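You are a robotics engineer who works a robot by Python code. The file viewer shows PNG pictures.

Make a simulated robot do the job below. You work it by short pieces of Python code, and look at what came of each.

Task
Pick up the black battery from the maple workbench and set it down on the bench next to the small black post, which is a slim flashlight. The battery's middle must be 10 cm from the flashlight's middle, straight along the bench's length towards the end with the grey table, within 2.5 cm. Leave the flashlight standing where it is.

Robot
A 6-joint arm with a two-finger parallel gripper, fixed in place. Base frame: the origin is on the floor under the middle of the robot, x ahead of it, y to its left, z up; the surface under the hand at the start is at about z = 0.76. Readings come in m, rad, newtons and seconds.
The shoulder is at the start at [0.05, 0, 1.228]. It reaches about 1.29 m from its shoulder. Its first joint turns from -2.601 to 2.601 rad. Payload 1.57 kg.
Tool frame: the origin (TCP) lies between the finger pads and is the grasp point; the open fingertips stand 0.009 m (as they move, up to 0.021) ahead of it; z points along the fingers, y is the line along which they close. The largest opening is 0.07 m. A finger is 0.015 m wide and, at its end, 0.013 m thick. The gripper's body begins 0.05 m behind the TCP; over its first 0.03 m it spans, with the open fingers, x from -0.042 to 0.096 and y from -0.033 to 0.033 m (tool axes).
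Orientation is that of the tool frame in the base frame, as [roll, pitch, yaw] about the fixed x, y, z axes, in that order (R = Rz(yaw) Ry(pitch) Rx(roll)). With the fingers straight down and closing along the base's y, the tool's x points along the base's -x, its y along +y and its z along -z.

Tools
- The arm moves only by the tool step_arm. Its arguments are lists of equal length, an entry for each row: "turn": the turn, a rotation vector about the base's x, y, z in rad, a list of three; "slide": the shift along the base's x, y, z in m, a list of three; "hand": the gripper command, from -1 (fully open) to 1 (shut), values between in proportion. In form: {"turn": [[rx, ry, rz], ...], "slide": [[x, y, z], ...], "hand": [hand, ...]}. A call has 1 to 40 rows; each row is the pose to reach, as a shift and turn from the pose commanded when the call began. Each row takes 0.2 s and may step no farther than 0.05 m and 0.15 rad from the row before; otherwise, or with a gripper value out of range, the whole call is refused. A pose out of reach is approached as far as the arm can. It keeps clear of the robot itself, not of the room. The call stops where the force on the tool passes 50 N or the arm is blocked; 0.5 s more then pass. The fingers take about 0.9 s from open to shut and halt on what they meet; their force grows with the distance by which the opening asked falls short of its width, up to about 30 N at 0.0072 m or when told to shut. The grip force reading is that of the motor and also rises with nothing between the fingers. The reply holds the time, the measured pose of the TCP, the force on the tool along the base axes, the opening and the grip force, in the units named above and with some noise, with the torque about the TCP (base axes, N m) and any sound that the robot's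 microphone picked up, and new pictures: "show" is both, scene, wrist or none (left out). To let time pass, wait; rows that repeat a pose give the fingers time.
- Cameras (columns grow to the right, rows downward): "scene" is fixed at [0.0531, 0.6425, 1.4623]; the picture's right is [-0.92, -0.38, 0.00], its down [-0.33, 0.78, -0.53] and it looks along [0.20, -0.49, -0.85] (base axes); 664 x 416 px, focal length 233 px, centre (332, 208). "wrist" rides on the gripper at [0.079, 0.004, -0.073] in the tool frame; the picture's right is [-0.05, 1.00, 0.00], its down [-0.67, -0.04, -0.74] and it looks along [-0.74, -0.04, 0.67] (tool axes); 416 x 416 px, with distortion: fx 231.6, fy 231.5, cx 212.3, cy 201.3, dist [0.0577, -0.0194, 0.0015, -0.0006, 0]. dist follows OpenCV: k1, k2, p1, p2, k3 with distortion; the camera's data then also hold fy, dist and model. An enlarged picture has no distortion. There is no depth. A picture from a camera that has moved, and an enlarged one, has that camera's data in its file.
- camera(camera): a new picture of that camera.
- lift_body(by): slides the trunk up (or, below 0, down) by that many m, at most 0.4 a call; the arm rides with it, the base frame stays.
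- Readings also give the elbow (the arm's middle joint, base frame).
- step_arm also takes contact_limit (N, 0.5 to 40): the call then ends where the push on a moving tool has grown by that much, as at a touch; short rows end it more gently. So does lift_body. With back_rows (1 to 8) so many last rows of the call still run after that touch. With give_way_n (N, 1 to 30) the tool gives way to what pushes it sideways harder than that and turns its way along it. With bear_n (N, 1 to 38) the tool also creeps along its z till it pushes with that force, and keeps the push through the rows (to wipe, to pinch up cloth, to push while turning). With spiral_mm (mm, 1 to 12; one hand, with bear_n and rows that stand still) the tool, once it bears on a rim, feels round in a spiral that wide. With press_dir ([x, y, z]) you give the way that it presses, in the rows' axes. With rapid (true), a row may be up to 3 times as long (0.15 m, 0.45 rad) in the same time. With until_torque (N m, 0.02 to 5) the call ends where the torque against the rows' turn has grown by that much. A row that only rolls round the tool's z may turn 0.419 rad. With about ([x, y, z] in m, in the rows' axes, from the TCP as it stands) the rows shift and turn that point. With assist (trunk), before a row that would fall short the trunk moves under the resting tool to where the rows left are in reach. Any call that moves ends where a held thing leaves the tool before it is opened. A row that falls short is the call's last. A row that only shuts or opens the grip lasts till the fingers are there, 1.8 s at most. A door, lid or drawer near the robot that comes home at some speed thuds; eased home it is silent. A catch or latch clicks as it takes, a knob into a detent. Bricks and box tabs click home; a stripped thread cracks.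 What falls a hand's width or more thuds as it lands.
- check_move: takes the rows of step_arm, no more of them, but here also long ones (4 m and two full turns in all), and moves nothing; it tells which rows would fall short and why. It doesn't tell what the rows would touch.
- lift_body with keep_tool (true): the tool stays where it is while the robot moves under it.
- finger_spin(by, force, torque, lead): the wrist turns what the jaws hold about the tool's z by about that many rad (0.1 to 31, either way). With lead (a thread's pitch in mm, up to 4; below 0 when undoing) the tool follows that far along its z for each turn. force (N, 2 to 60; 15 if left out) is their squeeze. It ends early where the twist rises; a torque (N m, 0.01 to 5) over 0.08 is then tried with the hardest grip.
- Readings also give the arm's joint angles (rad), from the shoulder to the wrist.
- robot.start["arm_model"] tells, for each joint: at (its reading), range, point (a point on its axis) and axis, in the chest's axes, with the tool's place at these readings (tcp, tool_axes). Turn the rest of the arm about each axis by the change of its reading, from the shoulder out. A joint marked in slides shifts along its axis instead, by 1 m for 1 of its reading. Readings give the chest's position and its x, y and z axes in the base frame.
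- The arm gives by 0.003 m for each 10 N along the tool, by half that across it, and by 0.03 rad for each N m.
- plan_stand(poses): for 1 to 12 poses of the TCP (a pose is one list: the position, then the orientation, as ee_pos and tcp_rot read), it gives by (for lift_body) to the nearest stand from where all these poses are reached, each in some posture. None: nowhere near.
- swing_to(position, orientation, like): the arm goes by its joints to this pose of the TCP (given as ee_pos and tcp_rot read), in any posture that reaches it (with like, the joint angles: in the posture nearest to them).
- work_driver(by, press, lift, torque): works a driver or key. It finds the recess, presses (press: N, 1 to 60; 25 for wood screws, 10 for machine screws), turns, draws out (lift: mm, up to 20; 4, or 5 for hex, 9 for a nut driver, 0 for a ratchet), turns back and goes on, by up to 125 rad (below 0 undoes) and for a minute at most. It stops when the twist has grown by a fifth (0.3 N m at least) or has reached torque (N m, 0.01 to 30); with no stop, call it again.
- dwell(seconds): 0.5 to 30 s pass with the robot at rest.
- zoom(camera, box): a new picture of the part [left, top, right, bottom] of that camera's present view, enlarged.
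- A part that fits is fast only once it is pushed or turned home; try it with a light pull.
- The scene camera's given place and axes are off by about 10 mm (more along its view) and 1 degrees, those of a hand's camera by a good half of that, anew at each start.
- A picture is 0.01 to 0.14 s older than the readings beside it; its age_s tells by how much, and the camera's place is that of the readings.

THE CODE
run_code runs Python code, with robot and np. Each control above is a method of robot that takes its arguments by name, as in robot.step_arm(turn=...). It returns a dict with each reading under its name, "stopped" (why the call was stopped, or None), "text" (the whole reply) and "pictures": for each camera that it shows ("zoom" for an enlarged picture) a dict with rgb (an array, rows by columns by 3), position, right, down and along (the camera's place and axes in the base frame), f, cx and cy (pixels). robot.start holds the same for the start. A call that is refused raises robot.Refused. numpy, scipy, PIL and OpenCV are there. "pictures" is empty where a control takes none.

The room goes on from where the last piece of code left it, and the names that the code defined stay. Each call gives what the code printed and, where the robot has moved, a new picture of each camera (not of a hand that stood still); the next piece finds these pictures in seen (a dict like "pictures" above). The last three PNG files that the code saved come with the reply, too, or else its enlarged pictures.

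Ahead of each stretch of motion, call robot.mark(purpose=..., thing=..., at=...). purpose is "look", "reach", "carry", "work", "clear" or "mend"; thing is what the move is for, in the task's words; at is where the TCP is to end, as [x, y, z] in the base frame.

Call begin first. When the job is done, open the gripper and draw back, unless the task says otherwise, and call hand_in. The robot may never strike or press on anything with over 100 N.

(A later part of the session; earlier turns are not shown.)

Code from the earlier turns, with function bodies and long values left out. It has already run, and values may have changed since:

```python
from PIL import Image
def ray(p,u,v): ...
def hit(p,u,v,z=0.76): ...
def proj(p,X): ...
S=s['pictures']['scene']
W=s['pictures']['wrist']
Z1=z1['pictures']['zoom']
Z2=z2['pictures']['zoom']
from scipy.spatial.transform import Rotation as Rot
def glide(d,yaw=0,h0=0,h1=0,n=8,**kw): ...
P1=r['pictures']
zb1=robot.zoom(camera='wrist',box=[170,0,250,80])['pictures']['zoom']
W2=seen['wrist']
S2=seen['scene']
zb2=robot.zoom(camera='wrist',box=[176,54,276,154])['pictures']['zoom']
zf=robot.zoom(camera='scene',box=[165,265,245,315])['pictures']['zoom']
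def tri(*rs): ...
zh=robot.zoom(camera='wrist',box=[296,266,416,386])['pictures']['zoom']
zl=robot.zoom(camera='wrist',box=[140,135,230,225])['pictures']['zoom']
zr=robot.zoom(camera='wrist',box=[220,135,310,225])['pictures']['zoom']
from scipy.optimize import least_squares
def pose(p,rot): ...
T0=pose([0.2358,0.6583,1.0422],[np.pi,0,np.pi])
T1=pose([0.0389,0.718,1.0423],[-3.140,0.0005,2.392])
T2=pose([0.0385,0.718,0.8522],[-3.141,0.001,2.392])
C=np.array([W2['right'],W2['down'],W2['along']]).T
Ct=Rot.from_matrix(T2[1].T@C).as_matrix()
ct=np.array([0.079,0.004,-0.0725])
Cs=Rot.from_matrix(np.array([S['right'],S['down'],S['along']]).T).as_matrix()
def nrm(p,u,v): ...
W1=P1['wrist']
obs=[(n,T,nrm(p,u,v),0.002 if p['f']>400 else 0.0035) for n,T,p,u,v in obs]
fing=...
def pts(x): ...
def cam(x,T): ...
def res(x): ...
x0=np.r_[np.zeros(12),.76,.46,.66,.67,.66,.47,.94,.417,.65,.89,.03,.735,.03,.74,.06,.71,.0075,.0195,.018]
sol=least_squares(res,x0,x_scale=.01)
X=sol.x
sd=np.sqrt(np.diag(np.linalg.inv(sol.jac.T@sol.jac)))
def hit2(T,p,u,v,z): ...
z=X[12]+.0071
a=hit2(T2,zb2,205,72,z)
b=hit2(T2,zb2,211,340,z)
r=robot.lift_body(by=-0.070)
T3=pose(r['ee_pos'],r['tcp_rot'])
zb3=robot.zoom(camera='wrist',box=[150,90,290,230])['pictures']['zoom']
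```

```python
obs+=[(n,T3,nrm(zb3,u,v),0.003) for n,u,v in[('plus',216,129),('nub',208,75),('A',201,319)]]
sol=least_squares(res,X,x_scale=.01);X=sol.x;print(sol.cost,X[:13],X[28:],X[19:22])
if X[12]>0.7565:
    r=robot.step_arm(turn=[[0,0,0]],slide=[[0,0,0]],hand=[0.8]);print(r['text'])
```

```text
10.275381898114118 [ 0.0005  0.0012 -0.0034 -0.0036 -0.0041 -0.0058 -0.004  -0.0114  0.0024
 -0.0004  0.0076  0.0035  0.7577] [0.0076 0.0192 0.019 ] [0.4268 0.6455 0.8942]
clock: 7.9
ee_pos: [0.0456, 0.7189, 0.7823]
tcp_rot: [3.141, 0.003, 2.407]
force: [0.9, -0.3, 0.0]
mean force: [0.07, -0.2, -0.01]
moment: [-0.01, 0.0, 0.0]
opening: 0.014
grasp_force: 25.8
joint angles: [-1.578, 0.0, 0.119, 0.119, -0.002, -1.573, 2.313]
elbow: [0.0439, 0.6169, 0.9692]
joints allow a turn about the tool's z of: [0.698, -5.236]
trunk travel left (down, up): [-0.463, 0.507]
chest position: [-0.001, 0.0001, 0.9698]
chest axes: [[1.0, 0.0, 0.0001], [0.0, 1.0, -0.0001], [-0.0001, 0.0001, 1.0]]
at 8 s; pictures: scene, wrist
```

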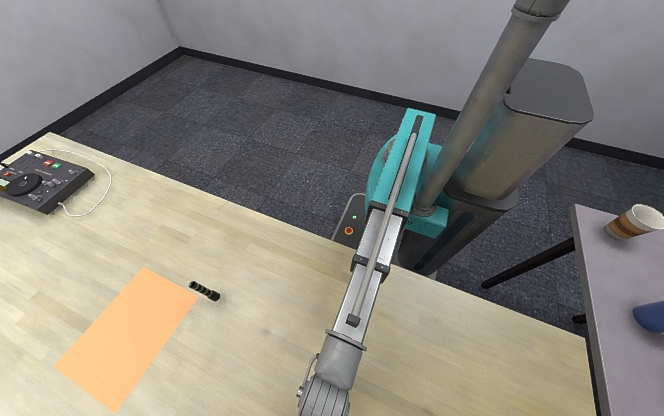

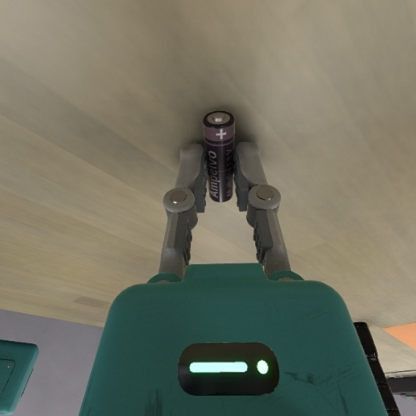

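```python
robot.mark(purpose='carry',thing='black battery',at=[0.3265,0.6455,0.7825])
r=robot.lift_body(by=0.05);print(r['ee_pos'],r['opening'],r['grasp_force'],r['stopped'])
d=np.array([0.326,0.6455,0])-np.array([r['ee_pos'][0],r['ee_pos'][1],0])
c=robot.check_move(turn=[[0,0,np.pi-2.407]],slide=[list(d)],hand=[0.8])['text'];print(c)
if r['opening']>0.011 and 'every' in c:
    r=glide(d,yaw=np.pi-2.407,h0=.8,h1=.8,n=11);print(r['text'])
    T4=pose(r['ee_pos'],r['tcp_rot'])
    zb4=robot.zoom(camera='wrist',box=[130,90,310,270])['pictures']['zoom']
```

```text
[0.0462, 0.717, 0.8331] 0.014 25.9 None
every row is in reach
clock: 11.4
ee_pos: [0.3254, 0.6469, 0.8318]
tcp_rot: [3.141, 0.0, 3.139]
force: [1.2, -0.3, 0.1]
moment: [-0.01, 0.01, 0.05]
opening: 0.014
grasp_force: 25.5
joint angles: [-1.168, 0.0, 0.112, 0.112, -0.002, -1.571, 1.169]
elbow: [0.2848, 0.5541, 1.0196]
joints allow a turn about the tool's z of: [1.745, -4.189]
trunk travel left (down, up): [-0.513, 0.457]
chest position: [-0.0005, -0.0003, 1.017]
chest axes: [[1.0, 0.0, -0.0002], [0.0, 1.0, -0.0001], [0.0002, 0.0001, 1.0]]
at 11 s; pictures: scene, wrist, 047_zoom.png
```

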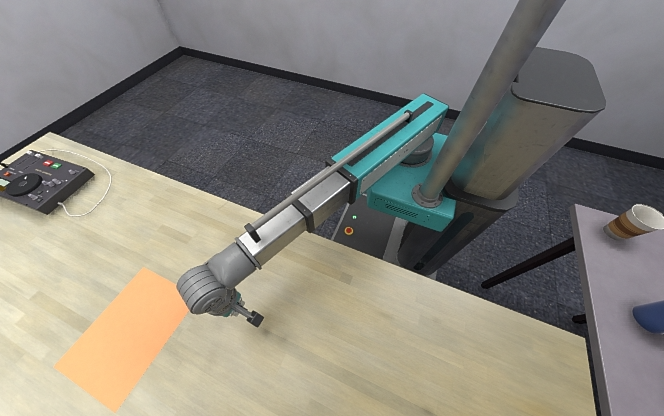

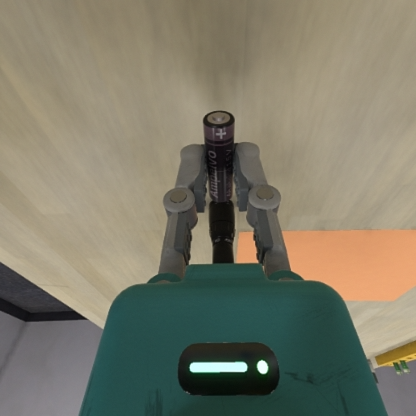

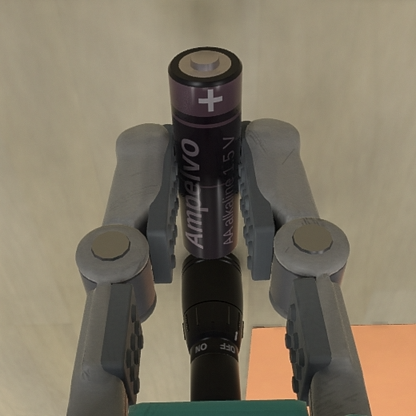

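```python
fb=hit2(T4,zb4,212,272,X[12]);print('flash',fb,'paper',hit2(T4,zb4,251,328,X[12]),pts(X)['pc1'])
if np.linalg.norm(fb[:2]-T4[0][:2]-[0.1,0])<0.008:
    r=robot.lift_body(by=-0.0503,contact_limit=3);print(r['text'])
```

```text
flash [0.4301 0.647  0.7577] paper [0.4741 0.6653 0.7577] [np.float64(0.47394868984080324), np.float64(0.6647827083602044), np.float64(0.7577002539429133)]
clock: 15.4
ee_pos: [0.3248, 0.6466, 0.782]
tcp_rot: [3.139, 0.002, 3.139]
force: [0.9, 0.8, 4.7]
moment: [0.01, 0.03, 0.0]
opening: 0.014
grasp_force: 26.0
joint angles: [-1.168, 0.0, 0.112, 0.112, -0.002, -1.569, 1.169]
elbow: [0.2847, 0.5556, 0.97]
trunk travel left (down, up): [-0.463, 0.507]
chest position: [-0.0002, -0.0001, 0.9681]
chest axes: [[1.0, 0.0, 0.0001], [0.0, 1.0, 0.0002], [-0.0001, -0.0002, 1.0]]
stopped: the force on the tool changed by as much as was asked; the commanded pose is now the measured one
at 15 s; pictures: scene, wrist
```

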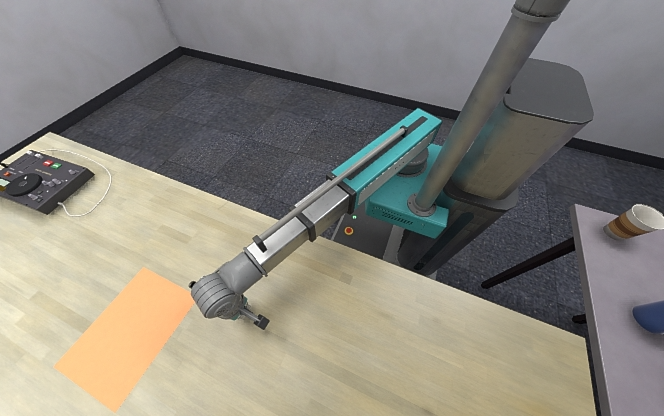

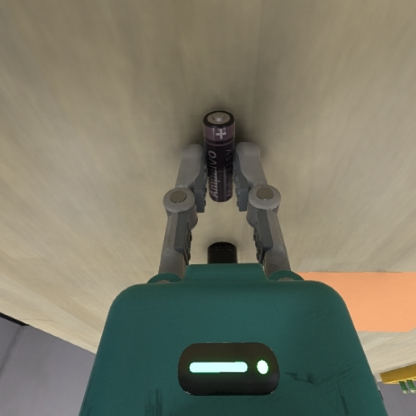

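```python
robot.mark(purpose='clear',thing='black battery',at=[0.325,0.6466,0.95])
r=robot.step_arm(turn=[[0,0,0]]*3,slide=[[0,0,0]]*3,hand=[0.5,0.2,-0.4]);print(r['text'])
```

```text
clock: 17.6
ee_pos: [0.3248, 0.6467, 0.7817]
tcp_rot: [3.139, 0.002, 3.139]
force: [0.4, 0.7, 0.0]
mean force: [0.09, 0.26, 0.87]
moment: [0.03, -0.02, 0.02]
opening: 0.0492
grasp_force: 0.1
joint angles: [-1.168, 0.0, 0.112, 0.112, -0.002, -1.569, 1.169]
elbow: [0.2859, 0.5535, 0.9678]
joints allow a turn about the tool's z of: [1.745, -4.189]
trunk travel left (down, up): [-0.463, 0.507]
chest position: [-0.0001, 0.0002, 0.968]
chest axes: [[1.0, 0.0, 0.0], [0.0, 1.0, -0.0001], [0.0, 0.0001, 1.0]]
at 18 s; pictures: scene, wrist
```

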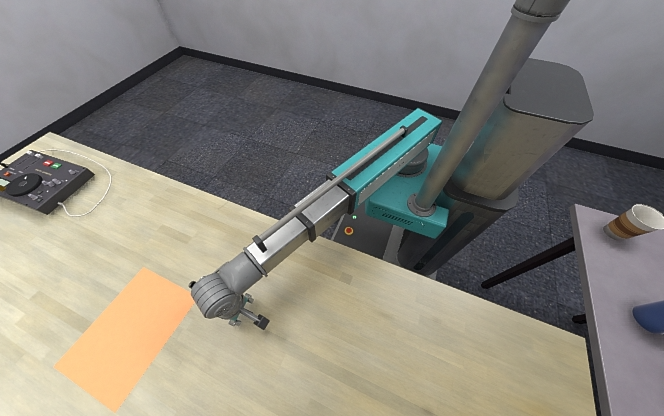

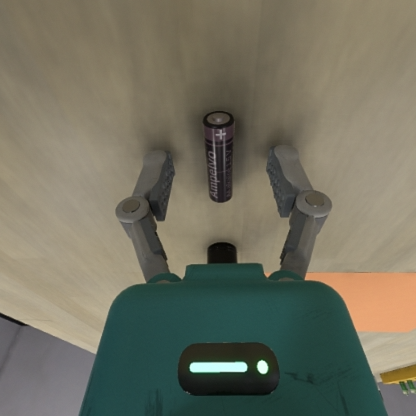

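```python
robot.mark(purpose='clear',thing='black battery',at=[0.325,0.6466,0.982])
r=robot.lift_body(by=0.20);print(r['text'])
T5=pose(r['ee_pos'],r['tcp_rot'])
ze=robot.zoom(camera='wrist',box=[125,15,315,205])['pictures']['zoom']
zs=robot.zoom(camera='scene',box=[165,260,285,335])['pictures']['zoom']
```

```text
clock: 20.4
ee_pos: [0.326, 0.6467, 0.9824]
tcp_rot: [3.139, 0.002, 3.139]
force: [0.2, 0.2, 0.9]
moment: [0.01, -0.03, 0.01]
opening: 0.0492
grasp_force: 0.0
joint angles: [-1.168, 0.0, 0.112, 0.112, -0.002, -1.569, 1.169]
elbow: [0.2867, 0.5523, 1.1728]
trunk travel left (down, up): [-0.663, 0.307]
chest position: [-0.0, -0.0005, 1.1672]
chest axes: [[1.0, 0.0, 0.0], [0.0, 1.0, -0.0001], [0.0, 0.0001, 1.0]]
at 20 s; pictures: scene, wrist, 054_zoom.png, 055_zoom.png
```

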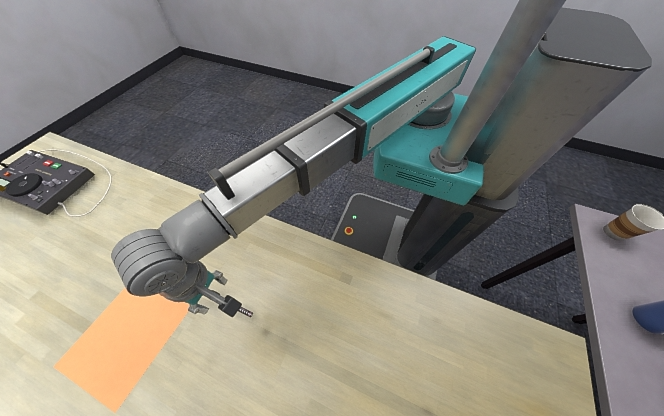

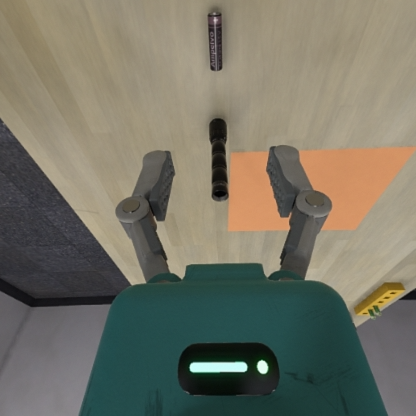

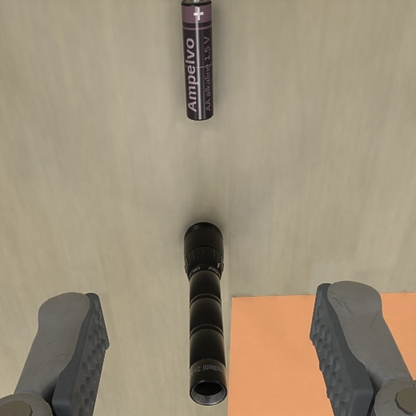

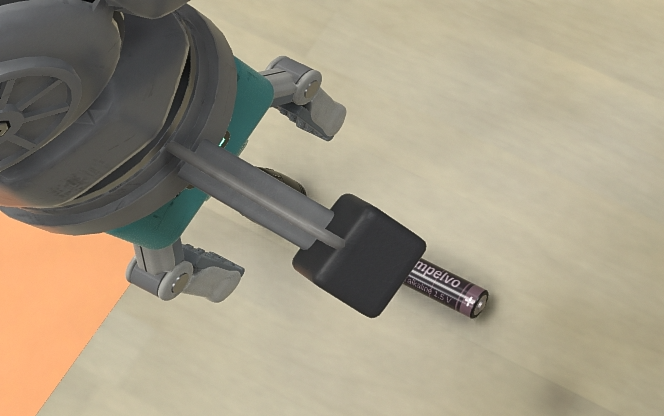

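```python
Wf=seen['wrist'];z=X[12]+.0071
b=(hit2(T5,Wf,214.7,13,z)+hit2(T5,Wf,216,69.5,z))/2
f=hit2(T5,ze,203,238,X[12]);ft=hit2(T5,ze,208,393,X[21])
print('battery',b,'flashlight',f,ft,'offset',(b-f)[:2])
```

```text
battery [0.3267 0.6467 0.7648] flashlight [0.4267 0.6457 0.7577] [0.4283 0.6456 0.8942] offset [-0.0999  0.001 ]
at 20 s; pictures: none, as the robot has not moved
```

Request:
hand_in()

```text
Handed in.
```

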